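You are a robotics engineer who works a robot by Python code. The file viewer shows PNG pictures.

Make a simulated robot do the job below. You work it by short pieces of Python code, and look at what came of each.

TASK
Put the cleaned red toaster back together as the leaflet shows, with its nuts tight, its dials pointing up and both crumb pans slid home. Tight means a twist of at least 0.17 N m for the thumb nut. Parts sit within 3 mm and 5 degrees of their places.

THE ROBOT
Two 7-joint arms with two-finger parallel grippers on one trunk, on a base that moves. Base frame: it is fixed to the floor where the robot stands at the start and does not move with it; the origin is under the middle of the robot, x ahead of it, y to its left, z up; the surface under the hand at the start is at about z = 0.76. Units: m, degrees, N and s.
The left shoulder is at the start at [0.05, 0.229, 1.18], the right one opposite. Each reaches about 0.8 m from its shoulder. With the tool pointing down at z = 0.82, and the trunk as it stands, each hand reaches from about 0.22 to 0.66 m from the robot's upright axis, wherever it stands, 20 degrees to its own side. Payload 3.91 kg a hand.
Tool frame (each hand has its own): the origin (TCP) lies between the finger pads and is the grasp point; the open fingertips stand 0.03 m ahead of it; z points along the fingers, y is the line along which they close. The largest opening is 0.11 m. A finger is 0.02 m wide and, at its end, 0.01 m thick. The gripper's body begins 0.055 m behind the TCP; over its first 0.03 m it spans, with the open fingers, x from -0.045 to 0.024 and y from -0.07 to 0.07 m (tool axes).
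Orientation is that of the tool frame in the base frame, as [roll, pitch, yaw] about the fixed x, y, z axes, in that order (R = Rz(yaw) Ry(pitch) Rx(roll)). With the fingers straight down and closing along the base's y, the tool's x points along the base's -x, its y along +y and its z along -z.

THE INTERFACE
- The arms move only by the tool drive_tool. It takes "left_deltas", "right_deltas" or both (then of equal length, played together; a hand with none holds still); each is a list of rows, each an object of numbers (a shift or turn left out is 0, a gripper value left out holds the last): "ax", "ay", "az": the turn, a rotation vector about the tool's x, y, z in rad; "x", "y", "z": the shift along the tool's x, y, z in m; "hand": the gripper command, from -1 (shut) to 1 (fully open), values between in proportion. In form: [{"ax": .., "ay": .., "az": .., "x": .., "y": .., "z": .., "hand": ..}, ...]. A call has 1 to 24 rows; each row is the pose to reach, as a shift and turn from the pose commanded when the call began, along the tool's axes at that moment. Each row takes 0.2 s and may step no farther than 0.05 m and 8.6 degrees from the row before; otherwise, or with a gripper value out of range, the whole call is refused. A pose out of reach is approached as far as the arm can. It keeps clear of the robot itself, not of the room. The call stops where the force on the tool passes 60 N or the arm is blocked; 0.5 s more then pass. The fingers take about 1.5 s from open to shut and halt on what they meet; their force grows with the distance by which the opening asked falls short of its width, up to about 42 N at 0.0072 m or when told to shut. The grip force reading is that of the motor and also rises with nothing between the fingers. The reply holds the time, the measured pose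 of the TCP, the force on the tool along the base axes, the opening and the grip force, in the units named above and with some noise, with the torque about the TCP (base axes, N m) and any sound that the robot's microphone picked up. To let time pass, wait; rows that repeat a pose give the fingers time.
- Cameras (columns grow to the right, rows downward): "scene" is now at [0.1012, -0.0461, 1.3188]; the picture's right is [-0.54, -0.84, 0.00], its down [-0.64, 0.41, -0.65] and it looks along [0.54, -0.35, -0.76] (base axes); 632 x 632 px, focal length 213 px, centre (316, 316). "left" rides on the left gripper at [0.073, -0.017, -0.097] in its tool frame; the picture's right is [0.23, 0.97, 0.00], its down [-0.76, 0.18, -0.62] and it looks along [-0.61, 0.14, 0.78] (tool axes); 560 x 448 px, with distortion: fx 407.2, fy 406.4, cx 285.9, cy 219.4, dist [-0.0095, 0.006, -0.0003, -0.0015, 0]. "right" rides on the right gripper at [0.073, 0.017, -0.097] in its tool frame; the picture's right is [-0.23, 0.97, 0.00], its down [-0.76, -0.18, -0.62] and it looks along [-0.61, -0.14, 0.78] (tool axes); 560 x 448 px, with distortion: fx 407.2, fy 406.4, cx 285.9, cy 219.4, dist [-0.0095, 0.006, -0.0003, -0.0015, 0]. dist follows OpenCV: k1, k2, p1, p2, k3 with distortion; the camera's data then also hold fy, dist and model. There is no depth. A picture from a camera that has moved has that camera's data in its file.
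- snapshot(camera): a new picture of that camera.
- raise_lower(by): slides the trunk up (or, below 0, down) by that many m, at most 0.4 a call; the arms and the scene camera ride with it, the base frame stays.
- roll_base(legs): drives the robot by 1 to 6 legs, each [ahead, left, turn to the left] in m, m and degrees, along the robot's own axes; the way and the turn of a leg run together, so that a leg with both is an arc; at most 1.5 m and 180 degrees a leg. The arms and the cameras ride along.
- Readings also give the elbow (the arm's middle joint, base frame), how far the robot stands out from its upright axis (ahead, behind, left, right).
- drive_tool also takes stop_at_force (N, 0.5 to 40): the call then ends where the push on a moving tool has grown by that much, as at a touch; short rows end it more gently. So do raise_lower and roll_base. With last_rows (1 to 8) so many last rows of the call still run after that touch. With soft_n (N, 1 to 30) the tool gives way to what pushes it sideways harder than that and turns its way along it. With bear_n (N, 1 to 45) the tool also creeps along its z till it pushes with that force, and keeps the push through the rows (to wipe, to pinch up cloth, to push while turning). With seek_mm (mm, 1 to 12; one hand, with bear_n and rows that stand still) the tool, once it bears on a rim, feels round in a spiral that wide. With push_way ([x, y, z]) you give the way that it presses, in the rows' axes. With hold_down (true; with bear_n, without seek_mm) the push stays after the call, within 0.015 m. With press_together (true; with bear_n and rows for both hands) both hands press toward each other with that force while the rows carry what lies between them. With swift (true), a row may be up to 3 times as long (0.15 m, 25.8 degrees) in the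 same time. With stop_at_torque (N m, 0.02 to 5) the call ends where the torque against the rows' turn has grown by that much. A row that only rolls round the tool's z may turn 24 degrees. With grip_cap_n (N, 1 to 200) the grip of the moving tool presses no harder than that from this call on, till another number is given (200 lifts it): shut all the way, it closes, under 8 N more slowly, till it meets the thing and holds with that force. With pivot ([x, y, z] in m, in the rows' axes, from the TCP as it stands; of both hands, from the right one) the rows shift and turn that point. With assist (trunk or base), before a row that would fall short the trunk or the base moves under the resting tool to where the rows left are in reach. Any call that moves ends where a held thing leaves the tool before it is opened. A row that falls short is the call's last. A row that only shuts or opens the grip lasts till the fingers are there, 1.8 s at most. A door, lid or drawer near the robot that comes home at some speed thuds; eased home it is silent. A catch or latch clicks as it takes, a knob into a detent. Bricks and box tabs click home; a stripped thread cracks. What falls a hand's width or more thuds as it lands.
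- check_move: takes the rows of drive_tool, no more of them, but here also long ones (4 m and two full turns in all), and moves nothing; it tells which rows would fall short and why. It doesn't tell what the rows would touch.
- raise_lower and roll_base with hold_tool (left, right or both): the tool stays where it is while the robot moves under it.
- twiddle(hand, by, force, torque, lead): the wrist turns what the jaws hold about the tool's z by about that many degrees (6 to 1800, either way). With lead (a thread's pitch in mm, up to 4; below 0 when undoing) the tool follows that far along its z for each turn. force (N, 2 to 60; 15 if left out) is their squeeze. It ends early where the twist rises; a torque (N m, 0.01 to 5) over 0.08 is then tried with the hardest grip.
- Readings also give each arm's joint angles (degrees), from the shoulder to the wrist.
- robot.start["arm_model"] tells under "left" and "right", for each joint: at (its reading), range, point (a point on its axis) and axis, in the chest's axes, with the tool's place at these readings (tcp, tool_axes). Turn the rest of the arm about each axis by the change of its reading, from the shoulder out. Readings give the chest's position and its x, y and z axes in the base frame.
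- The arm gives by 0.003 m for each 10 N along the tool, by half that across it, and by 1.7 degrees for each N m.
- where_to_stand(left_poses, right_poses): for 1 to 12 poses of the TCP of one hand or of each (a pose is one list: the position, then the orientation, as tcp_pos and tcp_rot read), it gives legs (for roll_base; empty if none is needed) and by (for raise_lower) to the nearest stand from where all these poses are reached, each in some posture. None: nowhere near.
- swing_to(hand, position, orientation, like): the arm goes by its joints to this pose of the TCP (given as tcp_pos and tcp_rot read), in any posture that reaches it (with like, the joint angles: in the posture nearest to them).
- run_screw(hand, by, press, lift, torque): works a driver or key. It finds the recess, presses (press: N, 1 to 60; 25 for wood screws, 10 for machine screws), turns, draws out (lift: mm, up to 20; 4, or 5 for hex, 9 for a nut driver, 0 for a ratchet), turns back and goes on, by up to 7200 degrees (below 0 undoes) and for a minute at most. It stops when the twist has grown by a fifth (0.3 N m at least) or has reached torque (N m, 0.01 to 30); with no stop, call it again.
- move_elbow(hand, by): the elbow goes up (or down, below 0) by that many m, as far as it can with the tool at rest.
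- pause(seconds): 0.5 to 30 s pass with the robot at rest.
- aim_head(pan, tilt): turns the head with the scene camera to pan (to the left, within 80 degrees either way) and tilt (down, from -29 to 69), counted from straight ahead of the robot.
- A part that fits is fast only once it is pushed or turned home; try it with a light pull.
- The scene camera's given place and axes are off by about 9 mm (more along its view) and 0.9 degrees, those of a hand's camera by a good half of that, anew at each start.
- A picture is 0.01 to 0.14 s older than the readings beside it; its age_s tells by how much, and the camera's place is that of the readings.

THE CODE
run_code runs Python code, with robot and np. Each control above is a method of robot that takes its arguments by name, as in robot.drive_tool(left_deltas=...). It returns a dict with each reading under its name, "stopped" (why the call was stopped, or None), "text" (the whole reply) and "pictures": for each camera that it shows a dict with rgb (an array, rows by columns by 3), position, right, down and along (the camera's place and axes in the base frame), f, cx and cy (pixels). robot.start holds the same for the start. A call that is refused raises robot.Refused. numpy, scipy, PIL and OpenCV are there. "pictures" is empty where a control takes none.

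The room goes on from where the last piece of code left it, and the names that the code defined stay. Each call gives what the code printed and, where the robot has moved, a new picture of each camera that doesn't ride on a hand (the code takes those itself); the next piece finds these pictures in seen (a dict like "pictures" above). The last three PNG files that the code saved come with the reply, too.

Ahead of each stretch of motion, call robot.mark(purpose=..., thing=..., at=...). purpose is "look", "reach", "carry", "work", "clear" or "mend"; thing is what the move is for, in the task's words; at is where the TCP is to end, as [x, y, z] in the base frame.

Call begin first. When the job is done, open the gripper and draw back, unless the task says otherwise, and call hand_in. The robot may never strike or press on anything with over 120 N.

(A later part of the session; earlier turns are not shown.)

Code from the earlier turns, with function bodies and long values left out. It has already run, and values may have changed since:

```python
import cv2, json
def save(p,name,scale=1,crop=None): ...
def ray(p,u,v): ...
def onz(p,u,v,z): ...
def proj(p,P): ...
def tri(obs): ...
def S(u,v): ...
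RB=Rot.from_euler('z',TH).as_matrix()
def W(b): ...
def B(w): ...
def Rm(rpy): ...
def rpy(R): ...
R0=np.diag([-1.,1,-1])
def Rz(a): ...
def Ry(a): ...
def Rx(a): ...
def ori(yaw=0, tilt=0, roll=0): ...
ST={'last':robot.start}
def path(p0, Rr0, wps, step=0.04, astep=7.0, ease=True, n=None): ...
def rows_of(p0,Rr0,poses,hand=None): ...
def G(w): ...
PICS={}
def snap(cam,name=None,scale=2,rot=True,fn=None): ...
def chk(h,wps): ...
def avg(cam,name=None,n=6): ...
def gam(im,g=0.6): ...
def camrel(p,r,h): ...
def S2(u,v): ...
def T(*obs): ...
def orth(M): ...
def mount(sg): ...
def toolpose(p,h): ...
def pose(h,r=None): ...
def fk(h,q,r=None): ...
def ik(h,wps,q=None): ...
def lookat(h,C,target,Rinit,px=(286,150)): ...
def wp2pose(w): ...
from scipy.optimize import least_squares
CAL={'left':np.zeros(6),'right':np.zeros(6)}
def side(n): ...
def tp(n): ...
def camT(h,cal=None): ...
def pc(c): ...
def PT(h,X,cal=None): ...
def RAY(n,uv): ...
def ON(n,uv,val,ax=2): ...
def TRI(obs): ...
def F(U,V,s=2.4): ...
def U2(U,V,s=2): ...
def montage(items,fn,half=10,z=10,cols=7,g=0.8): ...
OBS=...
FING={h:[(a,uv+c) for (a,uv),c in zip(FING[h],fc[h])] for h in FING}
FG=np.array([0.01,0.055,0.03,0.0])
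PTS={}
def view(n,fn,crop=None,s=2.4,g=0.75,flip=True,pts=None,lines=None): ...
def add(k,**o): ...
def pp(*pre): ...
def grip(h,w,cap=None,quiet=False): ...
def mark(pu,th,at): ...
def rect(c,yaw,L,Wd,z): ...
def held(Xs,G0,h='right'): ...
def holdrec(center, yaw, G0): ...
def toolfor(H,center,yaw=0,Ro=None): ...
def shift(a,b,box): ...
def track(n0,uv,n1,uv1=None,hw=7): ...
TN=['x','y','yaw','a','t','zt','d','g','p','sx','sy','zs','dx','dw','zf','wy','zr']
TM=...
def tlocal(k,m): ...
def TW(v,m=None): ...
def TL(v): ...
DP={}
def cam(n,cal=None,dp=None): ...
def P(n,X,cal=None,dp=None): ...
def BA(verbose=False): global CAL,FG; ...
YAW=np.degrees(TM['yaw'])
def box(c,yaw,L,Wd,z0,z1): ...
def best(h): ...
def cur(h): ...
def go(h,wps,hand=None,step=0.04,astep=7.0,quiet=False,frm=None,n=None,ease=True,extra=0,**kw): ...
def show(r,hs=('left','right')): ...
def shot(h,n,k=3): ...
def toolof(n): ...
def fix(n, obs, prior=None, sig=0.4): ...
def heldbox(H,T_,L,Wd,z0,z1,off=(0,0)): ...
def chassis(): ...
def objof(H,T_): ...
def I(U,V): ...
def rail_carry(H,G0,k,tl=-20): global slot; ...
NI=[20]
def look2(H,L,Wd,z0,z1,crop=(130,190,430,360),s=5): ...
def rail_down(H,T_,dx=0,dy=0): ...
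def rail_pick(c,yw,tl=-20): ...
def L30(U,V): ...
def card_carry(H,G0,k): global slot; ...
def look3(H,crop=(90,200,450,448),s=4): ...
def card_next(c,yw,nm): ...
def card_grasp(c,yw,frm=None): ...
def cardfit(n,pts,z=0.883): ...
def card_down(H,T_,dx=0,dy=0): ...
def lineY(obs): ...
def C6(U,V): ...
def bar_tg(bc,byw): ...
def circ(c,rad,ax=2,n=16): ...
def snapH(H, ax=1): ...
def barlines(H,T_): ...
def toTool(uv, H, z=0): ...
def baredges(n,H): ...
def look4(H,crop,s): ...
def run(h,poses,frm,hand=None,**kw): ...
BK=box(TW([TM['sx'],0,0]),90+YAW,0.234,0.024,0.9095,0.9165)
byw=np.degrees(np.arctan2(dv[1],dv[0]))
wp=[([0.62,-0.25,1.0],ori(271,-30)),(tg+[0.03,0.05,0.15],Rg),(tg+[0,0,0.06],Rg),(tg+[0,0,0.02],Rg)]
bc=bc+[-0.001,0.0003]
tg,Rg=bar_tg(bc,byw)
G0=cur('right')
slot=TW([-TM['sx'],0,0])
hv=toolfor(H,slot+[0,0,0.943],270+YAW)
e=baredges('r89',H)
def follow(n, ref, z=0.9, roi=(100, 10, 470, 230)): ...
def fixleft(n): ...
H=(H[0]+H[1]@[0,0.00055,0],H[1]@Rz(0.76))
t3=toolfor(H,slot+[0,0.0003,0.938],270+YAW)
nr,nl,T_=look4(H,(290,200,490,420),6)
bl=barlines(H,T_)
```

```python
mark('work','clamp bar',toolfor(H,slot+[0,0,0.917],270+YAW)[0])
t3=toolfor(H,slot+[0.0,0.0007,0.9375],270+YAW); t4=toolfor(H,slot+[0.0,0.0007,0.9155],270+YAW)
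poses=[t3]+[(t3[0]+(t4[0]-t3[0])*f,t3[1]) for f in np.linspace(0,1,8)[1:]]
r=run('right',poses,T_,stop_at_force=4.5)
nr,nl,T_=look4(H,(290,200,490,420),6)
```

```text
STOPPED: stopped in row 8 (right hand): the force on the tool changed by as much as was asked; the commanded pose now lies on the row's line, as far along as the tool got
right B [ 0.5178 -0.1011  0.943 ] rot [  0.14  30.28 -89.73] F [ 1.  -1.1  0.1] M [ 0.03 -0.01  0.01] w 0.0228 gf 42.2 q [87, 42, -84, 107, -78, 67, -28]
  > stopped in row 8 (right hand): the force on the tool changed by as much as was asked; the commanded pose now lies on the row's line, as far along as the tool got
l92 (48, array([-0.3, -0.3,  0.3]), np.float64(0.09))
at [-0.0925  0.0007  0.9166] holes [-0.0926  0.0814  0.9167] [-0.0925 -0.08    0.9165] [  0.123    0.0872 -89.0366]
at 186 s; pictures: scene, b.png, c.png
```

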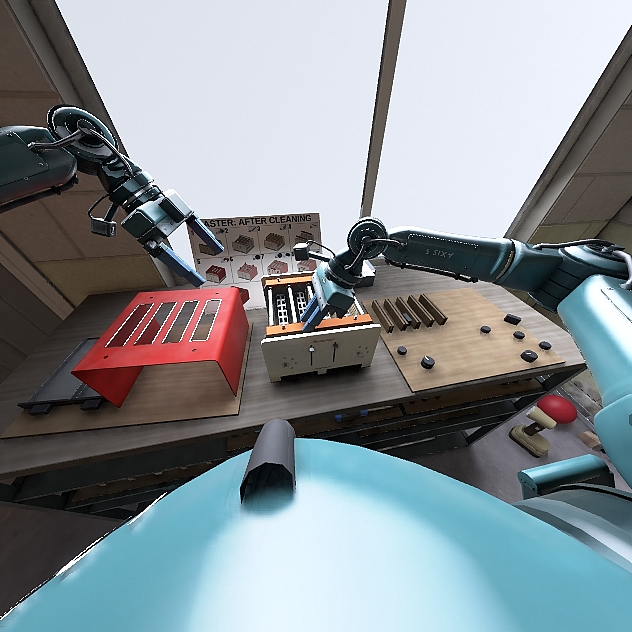

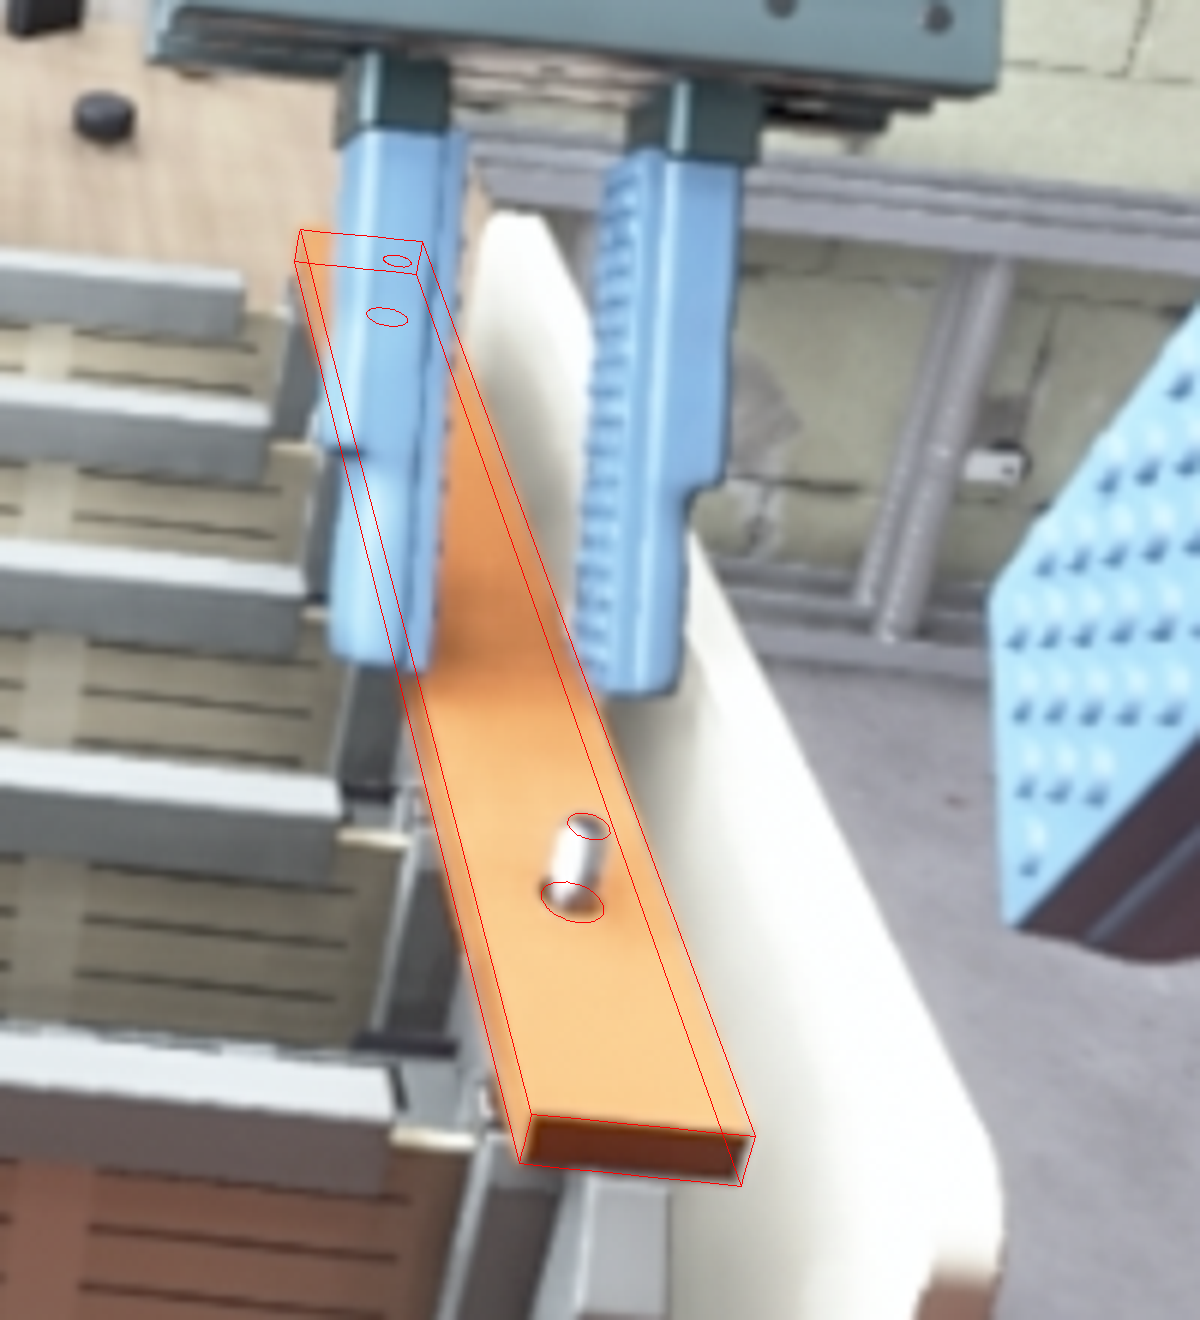

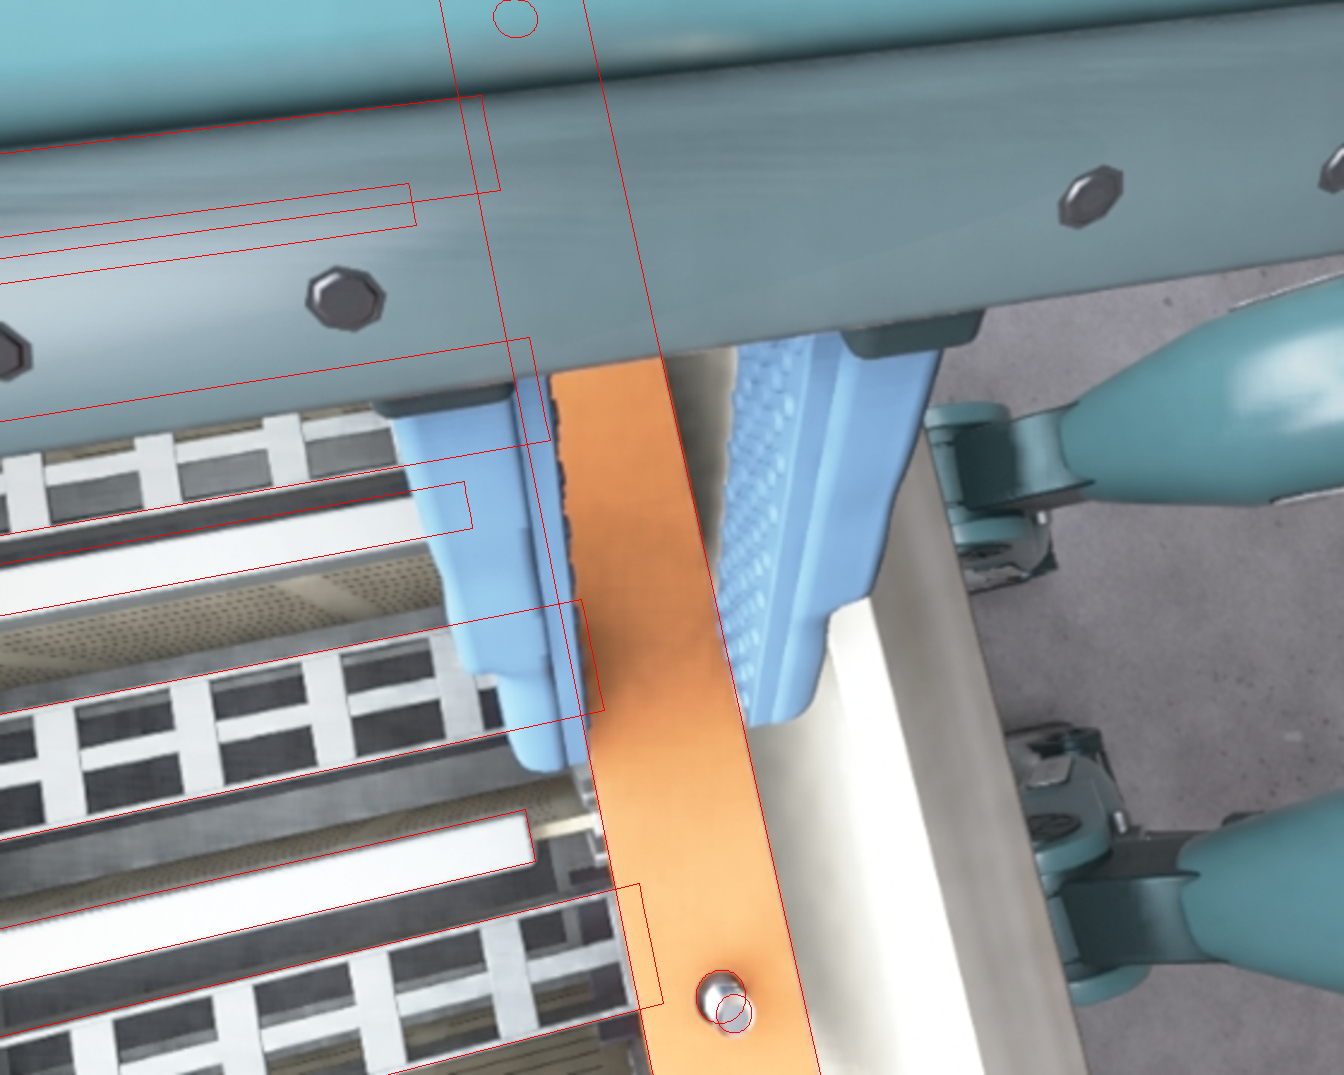

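```python
p0,Rr=cur('right')
mark('clear','clamp bar',p0+[0,0,0.04]); grip('right',0.0285,quiet=True)
r=go('right',[(p0+[0.001,0,0.045],Rr)],n=2,quiet=True)
print('FR',TRI({'r61':F(1166,316),'r71':F(1009,317),'l0':U2(468,343)}))
print('BR',TRI({'r71':F(1223,928),'l3':F(330,1071,2.8)}))
zs_=TRI({'r71':F(1223,928),'l3':F(330,1071,2.8)})[0][2]
print('FL',ON('l0',U2(776,549),zs_),ON('l0',U2(468,343),zs_))
for uv in [(982,385),(1085,377),(1125,836),(1248,816),(1143,371),(1243,363),(1317,807),(1298,357)]: print(uv,ON('r71',F(*uv),zs_))
for uv in [(390,365),(466,412),(510,440),(577,481),(615,505),(673,543),(710,563),(759,597),(403,208),(886,558)]: print(uv,ON('l0',U2(*uv),zs_))
print('feet',ON('l0',U2(449,78),0.769),ON('l0',U2(816,377),0.769),ON('r61',F(884,478),0.769),ON('r61',F(1028,1036),0.769),ON('r71',F(890,1044),0.769))
pr=lookat('right',(0.60,-0.47,1.09),(0.61,-0.12,0.93),ori(100,25)); print(pr[0],rpy(RB.T@pr[1]@R0.T))
print(ik('right',[([0.53,-0.25,1.03],ori(220,-15)),([0.56,-0.33,1.04],ori(160,5)),pr]))
```

```text
FR (array([0.4875, 0.1358, 0.917 ]), {'r61': array([-0.4,  0.8]), 'r71': array([ 0. , -0.8]), 'l0': array([-0.1, -0.3])})
BR (array([0.6716, 0.1224, 0.9183]), {'r71': array([0.2, 0. ]), 'l3': array([0.2, 0.1])})
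FL [0.4981 0.2957 0.9183] [0.4869 0.1357 0.9183]
(982, 385) [0.5111 0.1174 0.9183]
(1085, 377) [0.5136 0.1511 0.9183]
(1125, 836) [0.6463 0.1072 0.9183]
(1248, 816) [0.6481 0.1411 0.9183]
(1143, 371) [0.5145 0.1706 0.9183]
(1243, 363) [0.517  0.2047 0.9183]
(1317, 807) [0.6496 0.1603 0.9183]
(1298, 357) [0.5178 0.2241 0.9183]
(390, 365) [0.511  0.1179 0.9183]
(466, 412) [0.513  0.1506 0.9183]
(510, 440) [0.5146 0.1711 0.9183]
(577, 481) [0.5165 0.2041 0.9183]
(615, 505) [0.518  0.2243 0.9183]
(673, 543) [0.5211 0.2576 0.9183]
(710, 563) [0.5211 0.2786 0.9183]
(759, 597) [0.5249 0.3115 0.9183]
(403, 208) [0.4566 0.0938 0.9183]
(886, 558) [0.4743 0.3383 0.9183]
feet [0.4587 0.0907 0.769 ] [0.4764 0.3467 0.769 ] [0.4594 0.0902 0.769 ] [0.6952 0.0741 0.769 ] [0.6937 0.0739 0.769 ]
[ 0.6049 -0.3522  1.0565] [ -4.1559 -36.4164  99.3386]
[103.  55. -89.  67. -51.  94. 100.]
at 188 s; pictures: scene
```

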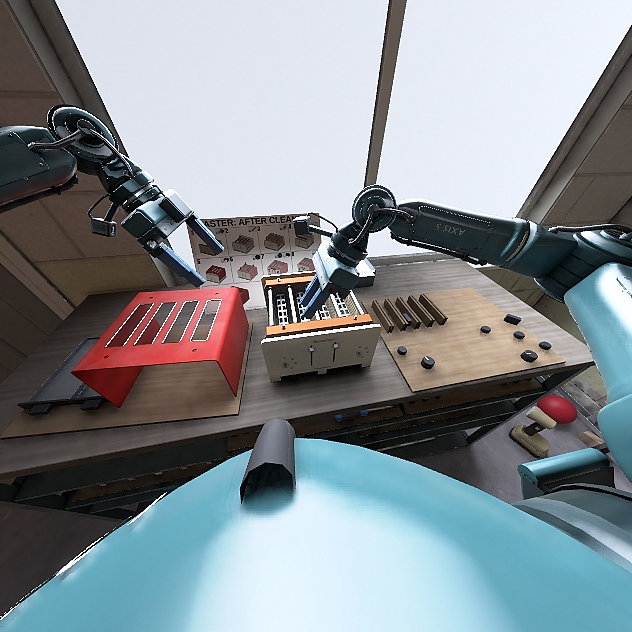

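```python
qq=ik('right',[([0.53,-0.25,1.03],ori(220,-15)),([0.56,-0.33,1.04],ori(160,5)),pr])
q0=np.array(ST['last']['right_joint angles'])
for f in np.linspace(0,1,7):
    t,R,_=fk('right',q0+(qq-q0)*f); print(B(t),B(t+R@[0.073,0.017,-0.097]))
mark('clear','right hand to wait beside the toaster',pr[0])
r=robot.swing_to(hand='right',position=list(W(pr[0])),orientation=list(rpy(pr[1])),like=list(qq)); ST['last']=r; show(r,('right',))
shot('right','r93',4); shot('left','l93',4); print(fixleft('l93'))
SC=np.array([0.5849,0.2091]); SYAW=-4.0
sg=np.r_[SC-[0.005,-0.0003],0.937]; Rs=ori(180+SYAW,-15)
mark('reach','red shell',sg)
r=go('left',[([0.59,0.17,1.06],ori(225,8)),(sg+[0,0,0.09],Rs)],hand=G(0.042),astep=7.5)
shot('left','l94',4)
def shell(c,yaw,z):
    R=Rz(yaw); L=[rect([0,0],0,0.235,0.236,0)]+[rect([0,(k-1.5)*0.0538],0,0.136,0.033,0) for k in range(4)]+[circ([a*0.0926,b*0.0807,0],0.0035) for a in(1,-1) for b in(1,-1)]
    return [np.array(x)@R.T+[c[0],c[1],z] for x in L]
view('l94','b.png',lines=shell(SC,SYAW,0.918))
plates=[TW(rect([s_*0.1232,0],0,0.0097,0.24,0.921)) for s_ in(1,-1)]
studs=[circ(TW([a*TM['sx'],b*TM['sy'],TM['zs']]),0.0025) for a in(1,-1) for b in(1,-1)]
view('r93','a.png',lines=plates+studs+[rect(TW([0,(k-2)*TM['p'],0]),YAW,0.139,0.008,0.9075) for k in range(5)])
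```

```text
[ 0.5183 -0.1026  0.9887] [ 0.5347 -0.0885  1.1093]
[ 0.5462 -0.141   0.9951] [ 0.597  -0.1393  1.1066]
[ 0.5685 -0.1814  1.0044] [ 0.641  -0.2067  1.1001]
[ 0.5854 -0.2233  1.0163] [ 0.6612 -0.2821  1.0926]
[ 0.5969 -0.2659  1.0302] [ 0.6575 -0.3558  1.0873]
[ 0.6031 -0.3088  1.0458] [ 0.6343 -0.42    1.0872]
[ 0.6043 -0.3518  1.0625] [ 0.5989 -0.4701  1.0943]
right B [ 0.6047 -0.3516  1.0574] rot [ -4.13 -36.54  99.39] F [-0.6  0.6 -0.4] M [-0.04 -0.01  0.01] w 0.0288 gf 0.0 q [103, 55, -90, 67, -51, 94, 100]
(57, array([-0.4, -0.4,  0.3]), np.float64(0.12))
left B [0.5785 0.2099 1.0269] rot [ -0.02  15.33 175.98] F [ 0.   0.  -0.1] M [ 0.02  0.02 -0.01] w 0.042 gf 0.0 q [109, 53, -94, 101, -88, 87, 44]
at 194 s; pictures: scene, b.png, a.png
```

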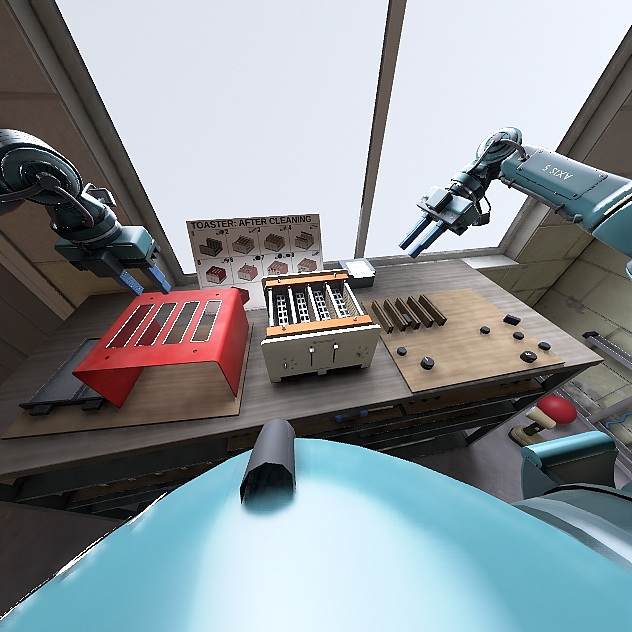

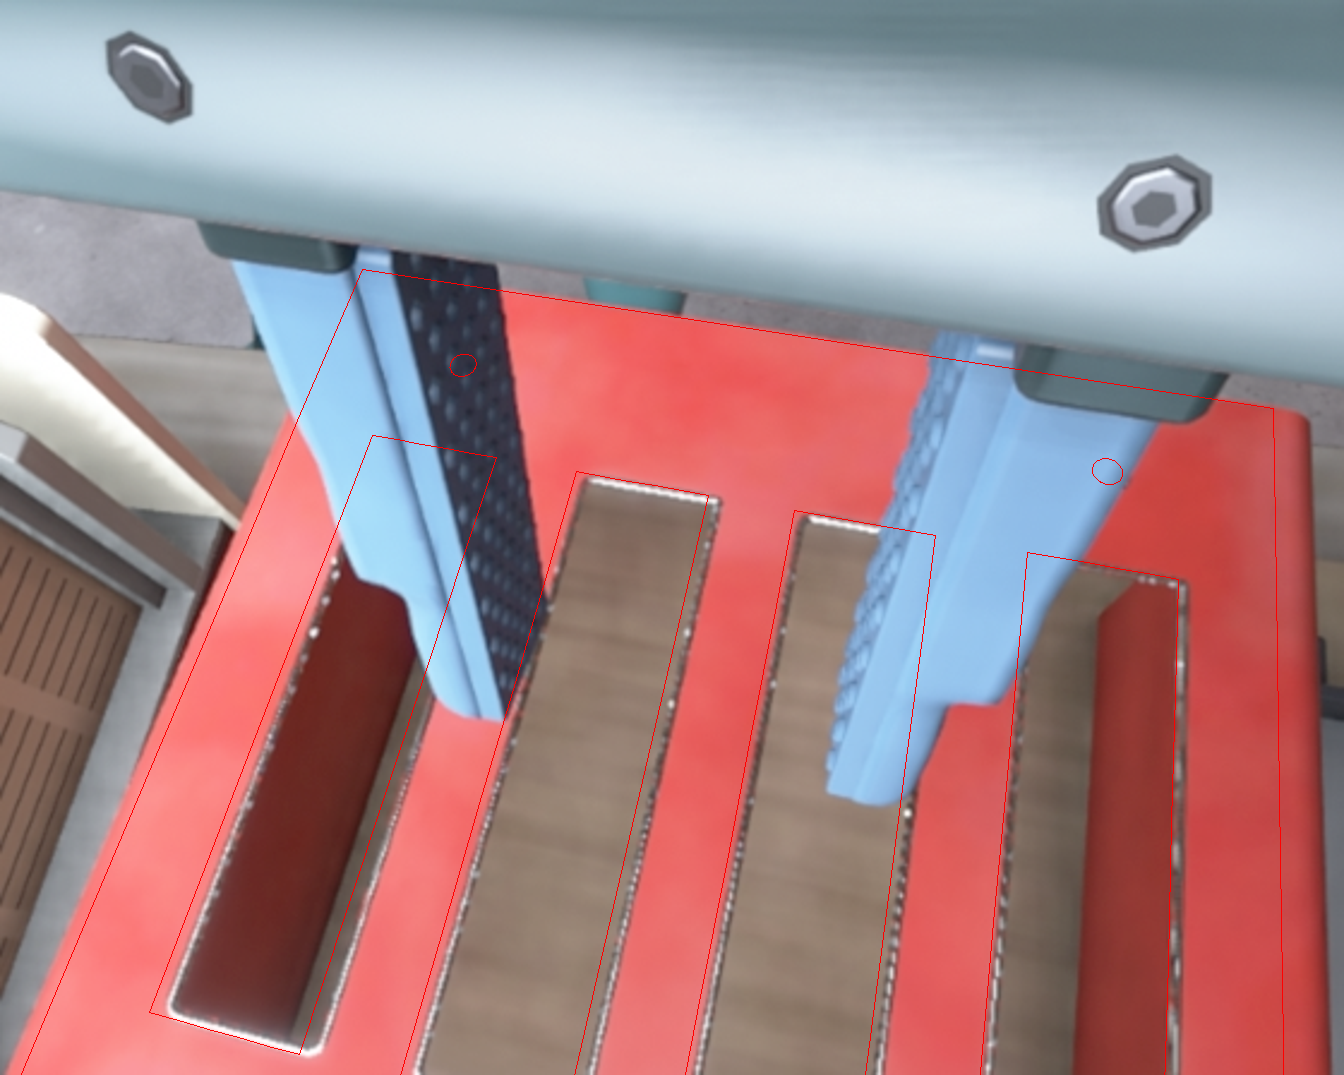

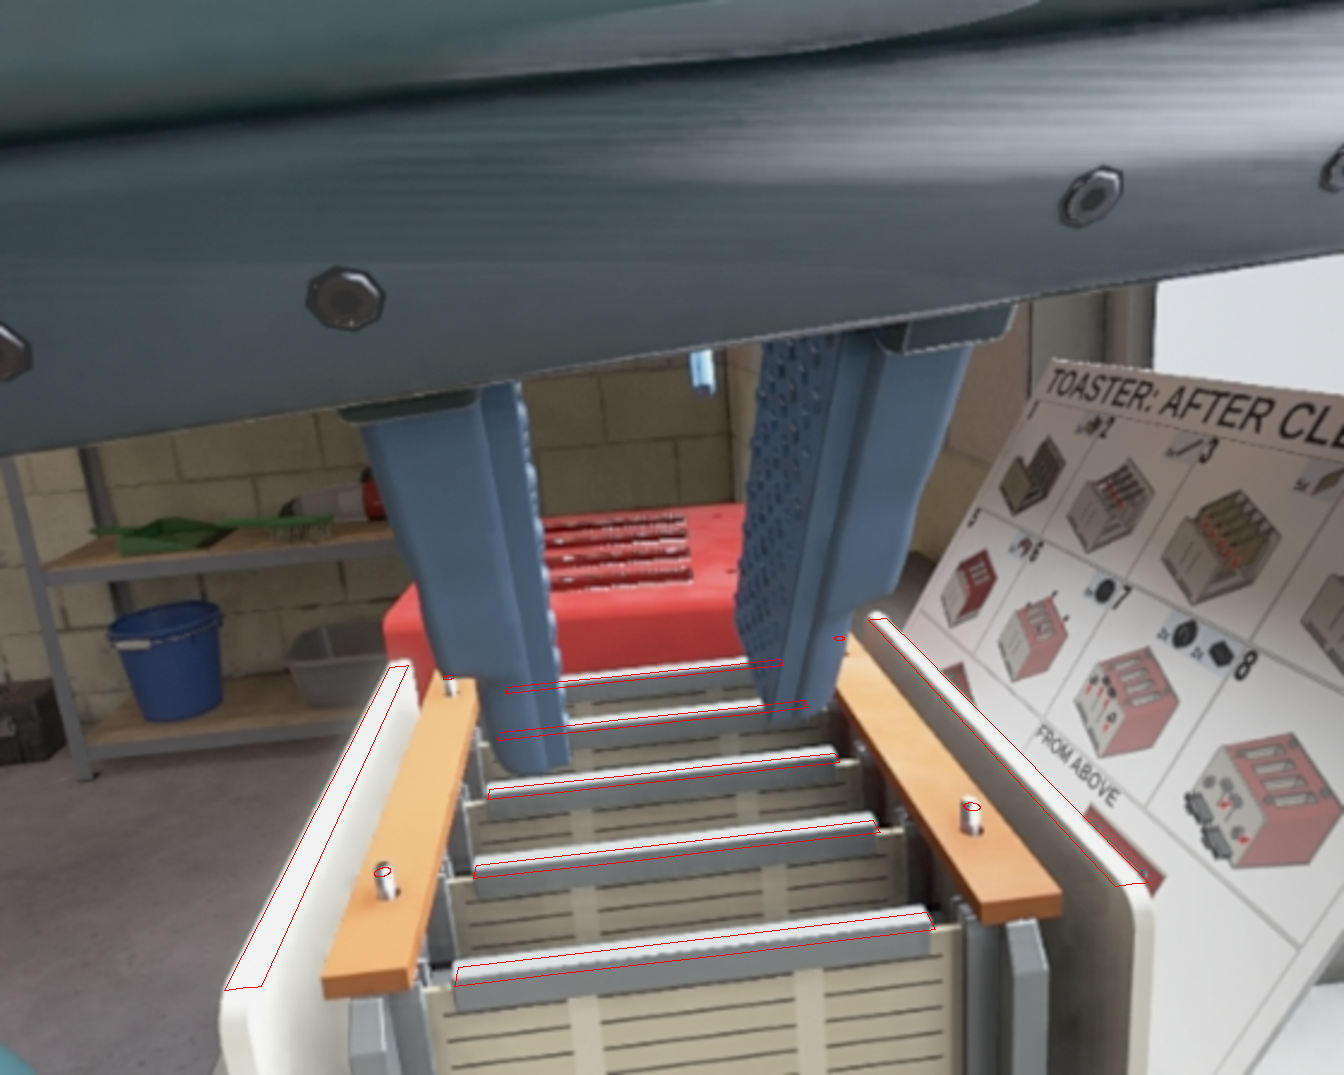

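```python
SH={'kFR':{'r61':F(1166,316),'r71':F(1009,317),'l0':U2(468,343)},
'kBR':{'r71':F(1223,928),'l3':F(330,1071,2.8)},
'k1a':{'r71':F(983,384),'r61':F(1146,383),'l0':U2(390,365)},
'k1b':{'r71':F(1085,377),'r61':F(1246,375),'l0':U2(466,412)},
'k1c':{'r71':F(1125,836),'r61':F(1321,824),'l94':F(168,1012),'l3':F(378,1202,2.8),'l0':U2(227,564)},
'k1d':{'r71':F(1248,816),'l94':F(319,1055),'l3':F(190,1194,2.8),'l0':U2(294,595)},
'k2a':{'r71':F(1143,371),'r61':F(1303,369),'l0':U2(510,440),'l94':F(585,477)},
'k2b':{'r71':F(1243,363),'l0':U2(577,481),'l94':F(720,501)},
'k2c':{'r71':F(1319,808),'l3':F(66,1187,2.8)},
'k3a':{'r71':F(1298,357),'l0':U2(615,505),'l94':F(805,516)},
'k4b':{'l0':U2(759,597),'l94':F(1187,582)},
}
it2=[(k,n,uv) for k,o in SH.items() for n,uv in o.items()]
montage(it2,'a.png',half=10,z=9,cols=8,g=1.0)
it3=[(k,'r93',P('r93',PTS[k])[0]) for k in ('sFR','sBR','sFL')]
Bv=view('r93','b.png',(80,260,500,448),3.6,1.0)
```

```text
at 194 s; pictures: a.png, b.png
```

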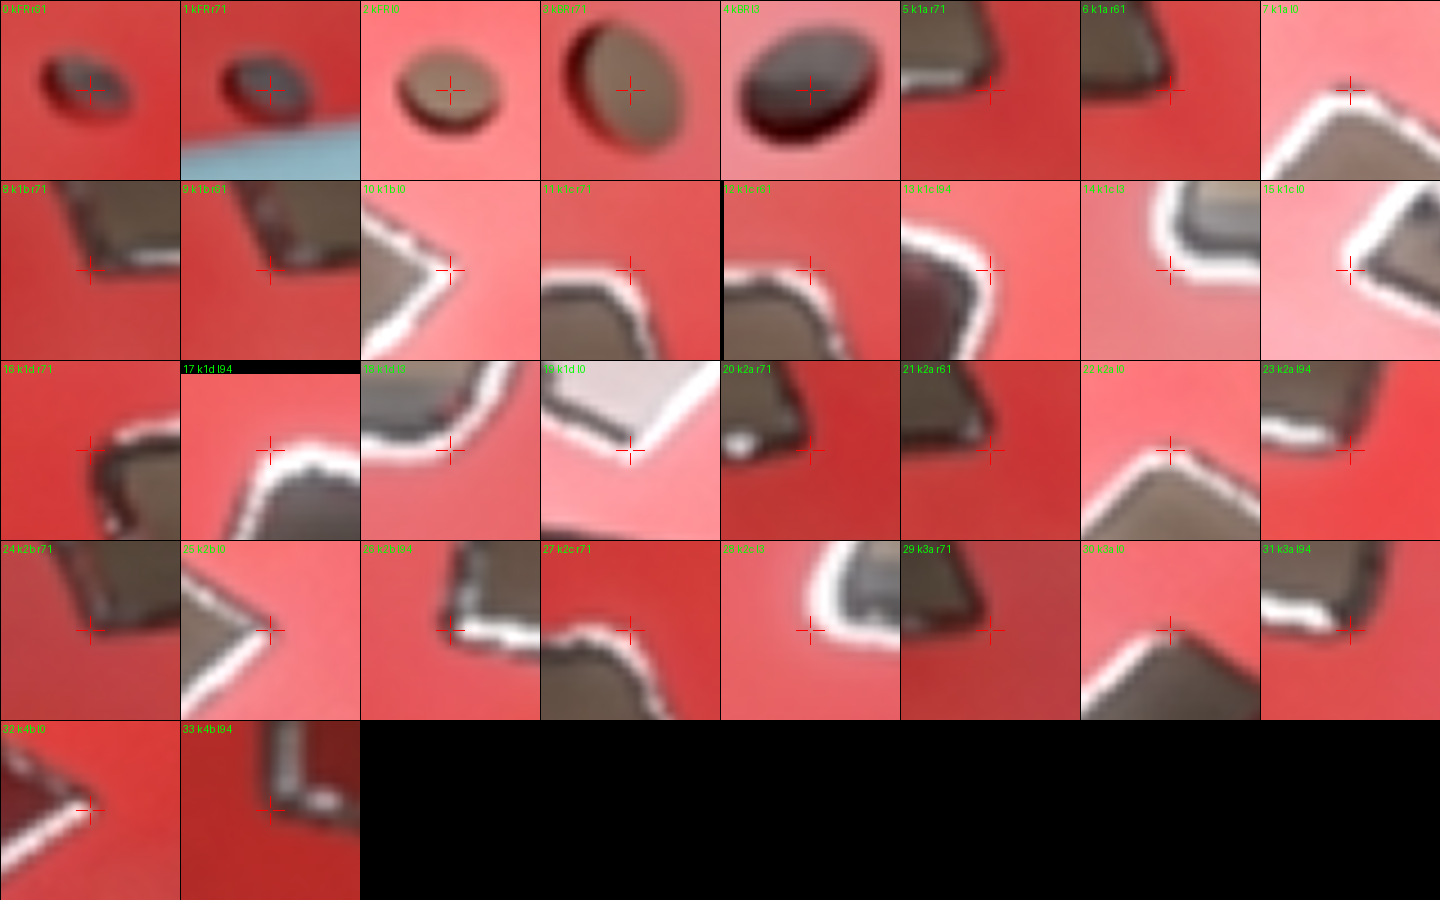

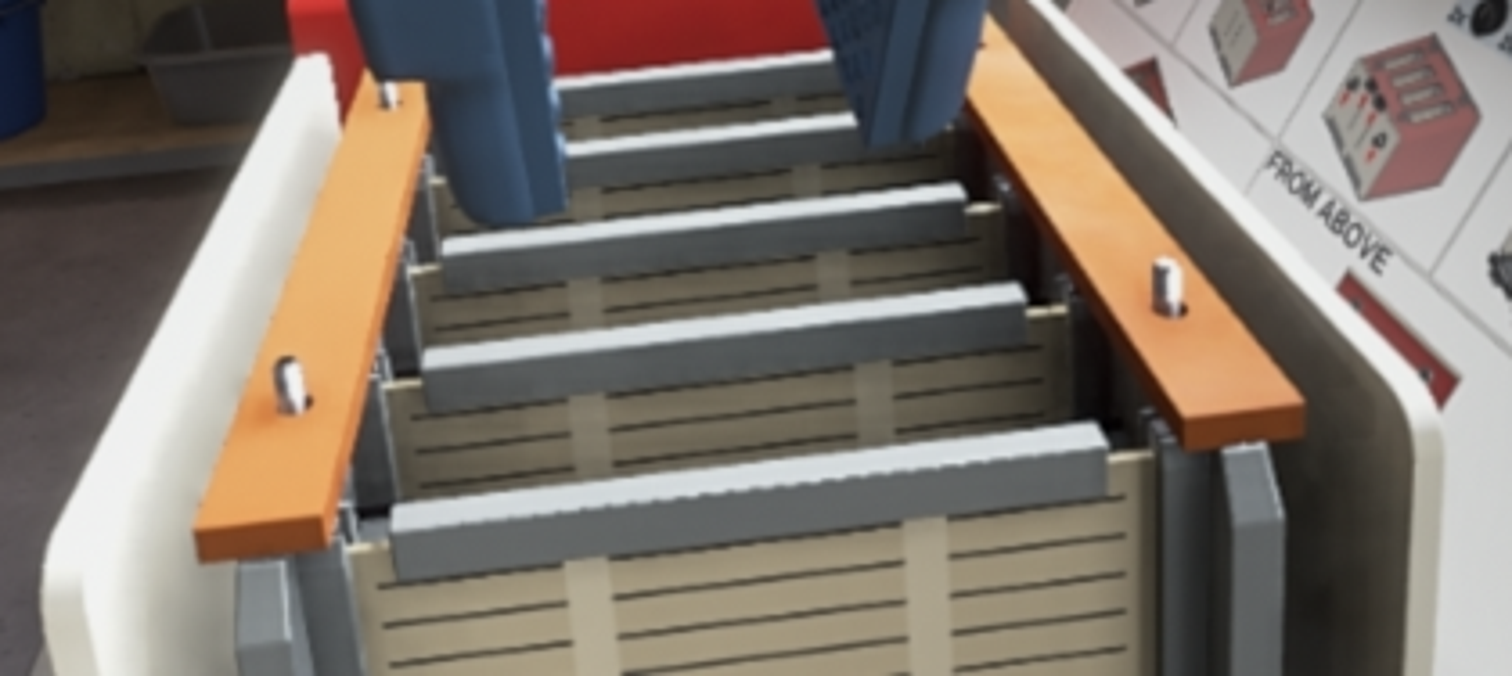

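```python
cc=[(-.4,-.3),(-.5,-.1),(0,0),(-.7,-.4),(-.1,-.7),(0,-1.2),(-.2,-.2),(-.5,.3),(1.1,-.8),(1.4,-.8),(-.3,0),(.2,.3),(.2,.2),(.3,-.9),(-.9,-.2),(-.3,-.5),(.8,-.3),(.3,-.3),(1.3,.9),(.3,.7),(-.8,-1.1),(-.5,-1.4),(-.3,-.2),(-.1,-.8),(.9,-.8),(0,-.2),(.8,-.2),(-.2,-.9),(.5,-.3),(-1.1,-2),(-.2,-.5),(1.1,-.5),(.2,-.4),(1.8,-1.4)]
for (k,n,uv),c_ in zip(it2,cc): add(k,**{n:uv+c_})
add('sFR',r93=Bv(286,364)); add('sBR',r93=Bv(1165,264))
def R31(U,V): return np.array([560,448])-np.array([U/8+360,V/8+135])
for i,(w_,f_) in enumerate([((1257,196),(1299,273)),((1168,211),(1212,289)),((748,282),(786,364)),((656,297),(693,380)),((212,374),(245,458)),((115,391),(147,476))]):
    add(f'rfw{i}',r31=R31(*w_)); add(f'rff{i}',r31=R31(*f_))
add('nut1',r31=F(254,675)); add('h1a',r31=F(91,497),r88=F(704,979)); add('h2a',r80=F(681,934))
for k in ('rfw4','rff4','rfw5','rff5','rfw6','rff6','rfw7','rff7'): add(k,r61=P('r61',TW(tlocal(k,TM)))[0]+[-0.6,0])
for k in ('rfw2','rff2','rfw3','rff3','rfw4','rff4','rfw5','rff5'): add(k,r71=P('r71',TW(tlocal(k,TM)))[0]+[-0.4,0])
PRI={n:DP[n].copy() for n in ('r31','r61','r71','r80','r88','r93','l94')}
CAL0={k:v.copy() for k,v in CAL.items()}; TM0=dict(TM)
import inspect
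def BA():
    global CAL,FG
    mk=[k for k in OBS if tlocal(k,TM) is not None]
    keys=[k for k in OBS if len(OBS[k])>1 and k not in mk]
    names=sorted({n for k in keys+mk for n in OBS[k]}); nn=len(names); nt=len(TN)
    x0=np.r_[CAL['left'],CAL['right'],FG,[TM[k] for k in TN],np.concatenate([DP.get(n,np.zeros(6)) for n in names]),np.concatenate([TRI(OBS[k])[0] for k in keys])]
    by={}
    for i,k in enumerate(keys+mk):
        for n,uv in OBS[k].items(): by.setdefault(n,[]).append((i,uv))
    by={n:([i for i,_ in L],np.array([uv for _,uv in L])) for n,L in by.items()}
    def un(x):
        m=dict(zip(TN,x[16:16+nt])); o=16+nt
        return {'left':x[:6],'right':x[6:12]},x[12:16],m,{n:x[o+6*i:o+6*i+6] for i,n in enumerate(names)},np.r_[x[o+6*nn:].reshape(-1,3),TW([tlocal(k,m) for k in mk],m)]
    def res(x):
        cal,fg,m,dp,X=un(x); out=[]
        for n,(ii,uv) in by.items():
            e=dp[n]-PRI.get(n,0); f=0.7 if n in PRI else 1
            out.append((P(n,X[ii],cal,dp)-uv).ravel()/0.4); out.append(e[:3]/0.0009/f); out.append(e[3:]/0.0017/f)
        for h in FING:
            out.append((PT(h,[[a[0]*fg[0]+fg[3],a[1]*fg[1],fg[2]] for a,_ in FING[h]],cal)-np.array([uv for _,uv in FING[h]])).ravel()/0.6)
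            out.append(cal[h][:3]/0.006); out.append(cal[h][3:]/0.008)
        out.append((fg-[0.01,0.055,0.031,0])/[0.001,0.001,0.0015,0.0005])
        return np.concatenate(out)
    so=least_squares(res,x0,loss='soft_l1',f_scale=2,x_scale=0.001,max_nfev=15)
    CAL,FG,m,dp,X=un(so.x); TM.update(m); DP.update(dp)
    sd=np.sqrt(np.diag(np.linalg.inv(so.jac.T@so.jac)))
    for h,o in(('left',0),('right',6)): print(h,CAL[h][:3]*1e3,np.degrees(CAL[h][3:]),'sd',sd[o:o+3]*1e3,np.degrees(sd[o+3:o+6]))
    print('FG',FG,'rms',np.sqrt(np.mean(so.fun**2))*0.4); print({k:round(float(v),4) for k,v in TM.items()},np.degrees(TM['yaw']))
    for n in names: print(n,np.round((DP[n]-PRI.get(n,0))[:3]*1e3,1),np.round(np.degrees((DP[n]-PRI.get(n,0))[3:]),2),'rms',np.round(np.sqrt(np.mean((P(n,X[by[n][0]])-by[n][1])**2)),2))
    for i,k in enumerate(keys+mk): PTS[k]=X[i]
    for k in keys+mk:
        for n,uv in OBS[k].items():
            e=P(n,PTS[k])[0]-uv
            if np.abs(e).max()>1.3: print('  out',k,n,np.round(e,1))
BA(); pp('k','nut'); YAW=np.degrees(TM['yaw'])
```

```text
left [-6.1772  4.1271  7.7781] [ 0.205   0.2299 -0.2324] sd [0.3568 0.2178 0.7705] [0.0536 0.0642 0.0591]
right [ 2.819   1.045  -4.1624] [ 0.3134 -0.3895  0.0081] sd [0.4026 0.2492 0.7945] [0.0566 0.0746 0.0549]
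FG [0.0096 0.0556 0.0289 0.0001] rms 0.2926213355947937
{'x': 0.6109, 'y': -0.1197, 'yaw': 0.0161, 'a': 0.088, 't': 0.0092, 'zt': 0.9106, 'd': 0.009, 'g': 0.0047, 'p': 0.0539, 'sx': 0.0928, 'sy': 0.0809, 'zs': 0.9285, 'dx': 0.0695, 'dw': 0.0148, 'zf': 0.7948, 'wy': 0.1192, 'zr': 0.9098} 0.9211491231979737
l0 [ 0.2  0.7 -0.3] [ 0.01  0.02 -0.05] rms 0.23
l1 [-0.4  0.3  0.1] [-0.03  0.08  0.02] rms 0.3
l3 [0.3 0.1 0.8] [ 0.01 -0.02  0.06] rms 0.33
l4 [-0.2  0.4  0.7] [-0.03 -0.06  0.03] rms 0.24
l5 [1.4 0.1 0.5] [-0.07  0.01  0.01] rms 0.32
l6 [-0.5 -1.3 -0.5] [ 0.01  0.06 -0.04] rms 0.45
l94 [ 0.4 -0.6  0.7] [-0.   -0.01 -0.02] rms 0.15
r0 [-0.5 -0.3 -0.9] [-0.04  0.    0.  ] rms 0.38
r1 [-0.6  0.1  0. ] [-0.01 -0.   -0.03] rms 0.18
r2 [ 0.4  0.1 -0.1] [-0.    0.01  0.14] rms 0.14
r3 [ 0.7 -0.2  0.3] [-0.   -0.01 -0.02] rms 0.09
r31 [-0.  -0.3  0. ] [-0.02  0.    0.02] rms 0.06
r61 [-0.3  0.2  0. ] [0.06 0.04 0.08] rms 0.17
r7 [-1.2  1.  -0.5] [ 0.01  0.08 -0.04] rms 0.31
r71 [-0.2  0.5 -0.2] [-0.04 -0.03 -0.05] rms 0.24
r80 [ 0. -0. -0.] [-0. -0. -0.] rms 0.0
r88 [ 0.2  0.1 -0. ] [ 0. -0. -0.] rms 0.03
r93 [ 0.1 -0.5 -0.5] [-0.03  0.03 -0.02] rms 0.22
  out matBL r0 [-0.1  1.6]
  out wFLi l6 [1.5 0.1]
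nut2 [ 0.5474 -0.6488  0.7848] {'r3': (0.0, 0.2), 'r2': (-0.1, 0.2), 'r1': (-0.3, -0.2), 'l5': (0.2, -0.1), 'l4': (-0.2, -0.2), 'l6': (-0.0, -0.1)}
nut3 [ 0.5099 -0.7303  0.785 ] {'r3': (-0.1, -0.2), 'r2': (0.1, 0.4), 'r1': (0.2, -0.2), 'l5': (-0.2, -0.1), 'l4': (-0.0, -0.1), 'l6': (-0.6, 0.0)}
nut1 [ 0.5145 -0.3551  0.7814] {'r0': (0.4, -0.2), 'l1': (-0.2, 0.1), 'r7': (0.1, -0.0), 'r31': (-0.0, -0.0)}
kFR [0.4874 0.1365 0.9183] {'r61': (-0.3, 0.2), 'r71': (0.4, -0.3), 'l0': (0.1, -0.0)}
kBR [0.6722 0.1242 0.9175] {'r71': (0.5, 0.0), 'l3': (0.4, 0.3)}
k1a [0.5115 0.1182 0.9189] {'r71': (0.2, -0.1), 'r61': (-0.3, 0.1), 'l0': (-0.0, -0.2)}
k1b [0.5137 0.1512 0.9184] {'r71': (0.1, -0.1), 'r61': (-0.2, 0.1), 'l0': (-0.0, -0.1)}
k1c [0.6464 0.109  0.9176] {'r71': (-0.8, -0.2), 'r61': (0.5, 0.3), 'l94': (-0.1, -0.0), 'l3': (-0.1, -0.1), 'l0': (-0.1, 0.1)}
k1d [0.6486 0.1423 0.9179] {'r71': (-0.6, -0.4), 'l94': (0.3, 0.1), 'l3': (0.0, -0.3), 'l0': (0.1, -0.3)}
k2a [0.5152 0.172  0.9186] {'r71': (0.1, -0.1), 'r61': (0.2, 0.1), 'l0': (0.2, 0.3), 'l94': (0.0, -0.0)}
k2b [0.5171 0.2052 0.9183] {'r71': (0.0, -0.0), 'l0': (0.1, 0.1), 'l94': (0.0, 0.0)}
k2c [0.6507 0.1637 0.9161] {'r71': (-0.1, 0.0), 'l3': (-0.1, -0.1)}
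k3a [0.5188 0.2256 0.9182] {'r71': (0.5, 0.3), 'l0': (0.3, 0.5), 'l94': (0.1, -0.3)}
k4b [0.5249 0.312  0.9188] {'l0': (-0.5, -0.2), 'l94': (-0.3, 0.1)}
at 194 s; pictures: none, as the robot has not moved
```

```python
def go2(wl,wr,hl=None,hr=None,fl=None,fr=None,step=0.04,astep=7.0,n=None,**kw):
    S_={}
    for h,w,f in(('left',wl,fl),('right',wr,fr)):
        p0,R0_=(W(f[0]),f[1]) if f is not None else best(h)
        S_[h]=(p0,R0_,[(W(x[0]),x[1]) for x in w] if w else [(p0,R0_)])
    n=n or max(len(path(*S_[h],step,astep)) for h in S_)
    r=robot.drive_tool(left_deltas=rows_of(*S_['left'][:2],path(*S_['left'],step,astep,True,n),hl),right_deltas=rows_of(*S_['right'][:2],path(*S_['right'],step,astep,True,n),hr),**kw)
    ST['last']=r; show(r); return r
SC=np.array([0.5854,0.2109]); SYAW=-3.85
sg=np.r_[SC-[0.0047,-0.0003],0.9355]; Rs=ori(180+SYAW,-15)
r=go2([(sg+[0,0,0.035],Rs),(sg,Rs)],None,hl=G(0.04),hr=1.0,fl=toolof('l94'),step=0.02)
shot('left','l95'); view('l95','a.png',lines=shell(SC,SYAW,0.9183))
r=grip('left',0,cap=200)
shot('left','l96'); view('l96','b.png',lines=shell(SC,SYAW,0.9183))
```

```text
left B [0.58   0.2111 0.9346] rot [ -0.06  14.55 176.03] F [ 0.3  0.7 -0.2] M [0.01 0.04 0.  ] w 0.0398 gf 0.0 q [99, 54, -98, 104, -96, 78, 47]
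right B [ 0.6052 -0.3522  1.0575] rot [ -4.35 -36.52  99.59] F [-0.3  0.4  1.2] M [ 0.03 -0.01  0.01] w 0.1099 gf 0.0 q [103, 55, -90, 67, -51, 94, 100]
left B [0.58   0.2112 0.9346] rot [ -0.06  14.56 176.04] F [-0.4 -0.2  0.1] M [ 0.04 -0.04 -0.01] w 0.0195 gf 42.3 q [99, 54, -98, 104, -96, 78, 47]
at 196 s; pictures: scene, a.png, b.png
```

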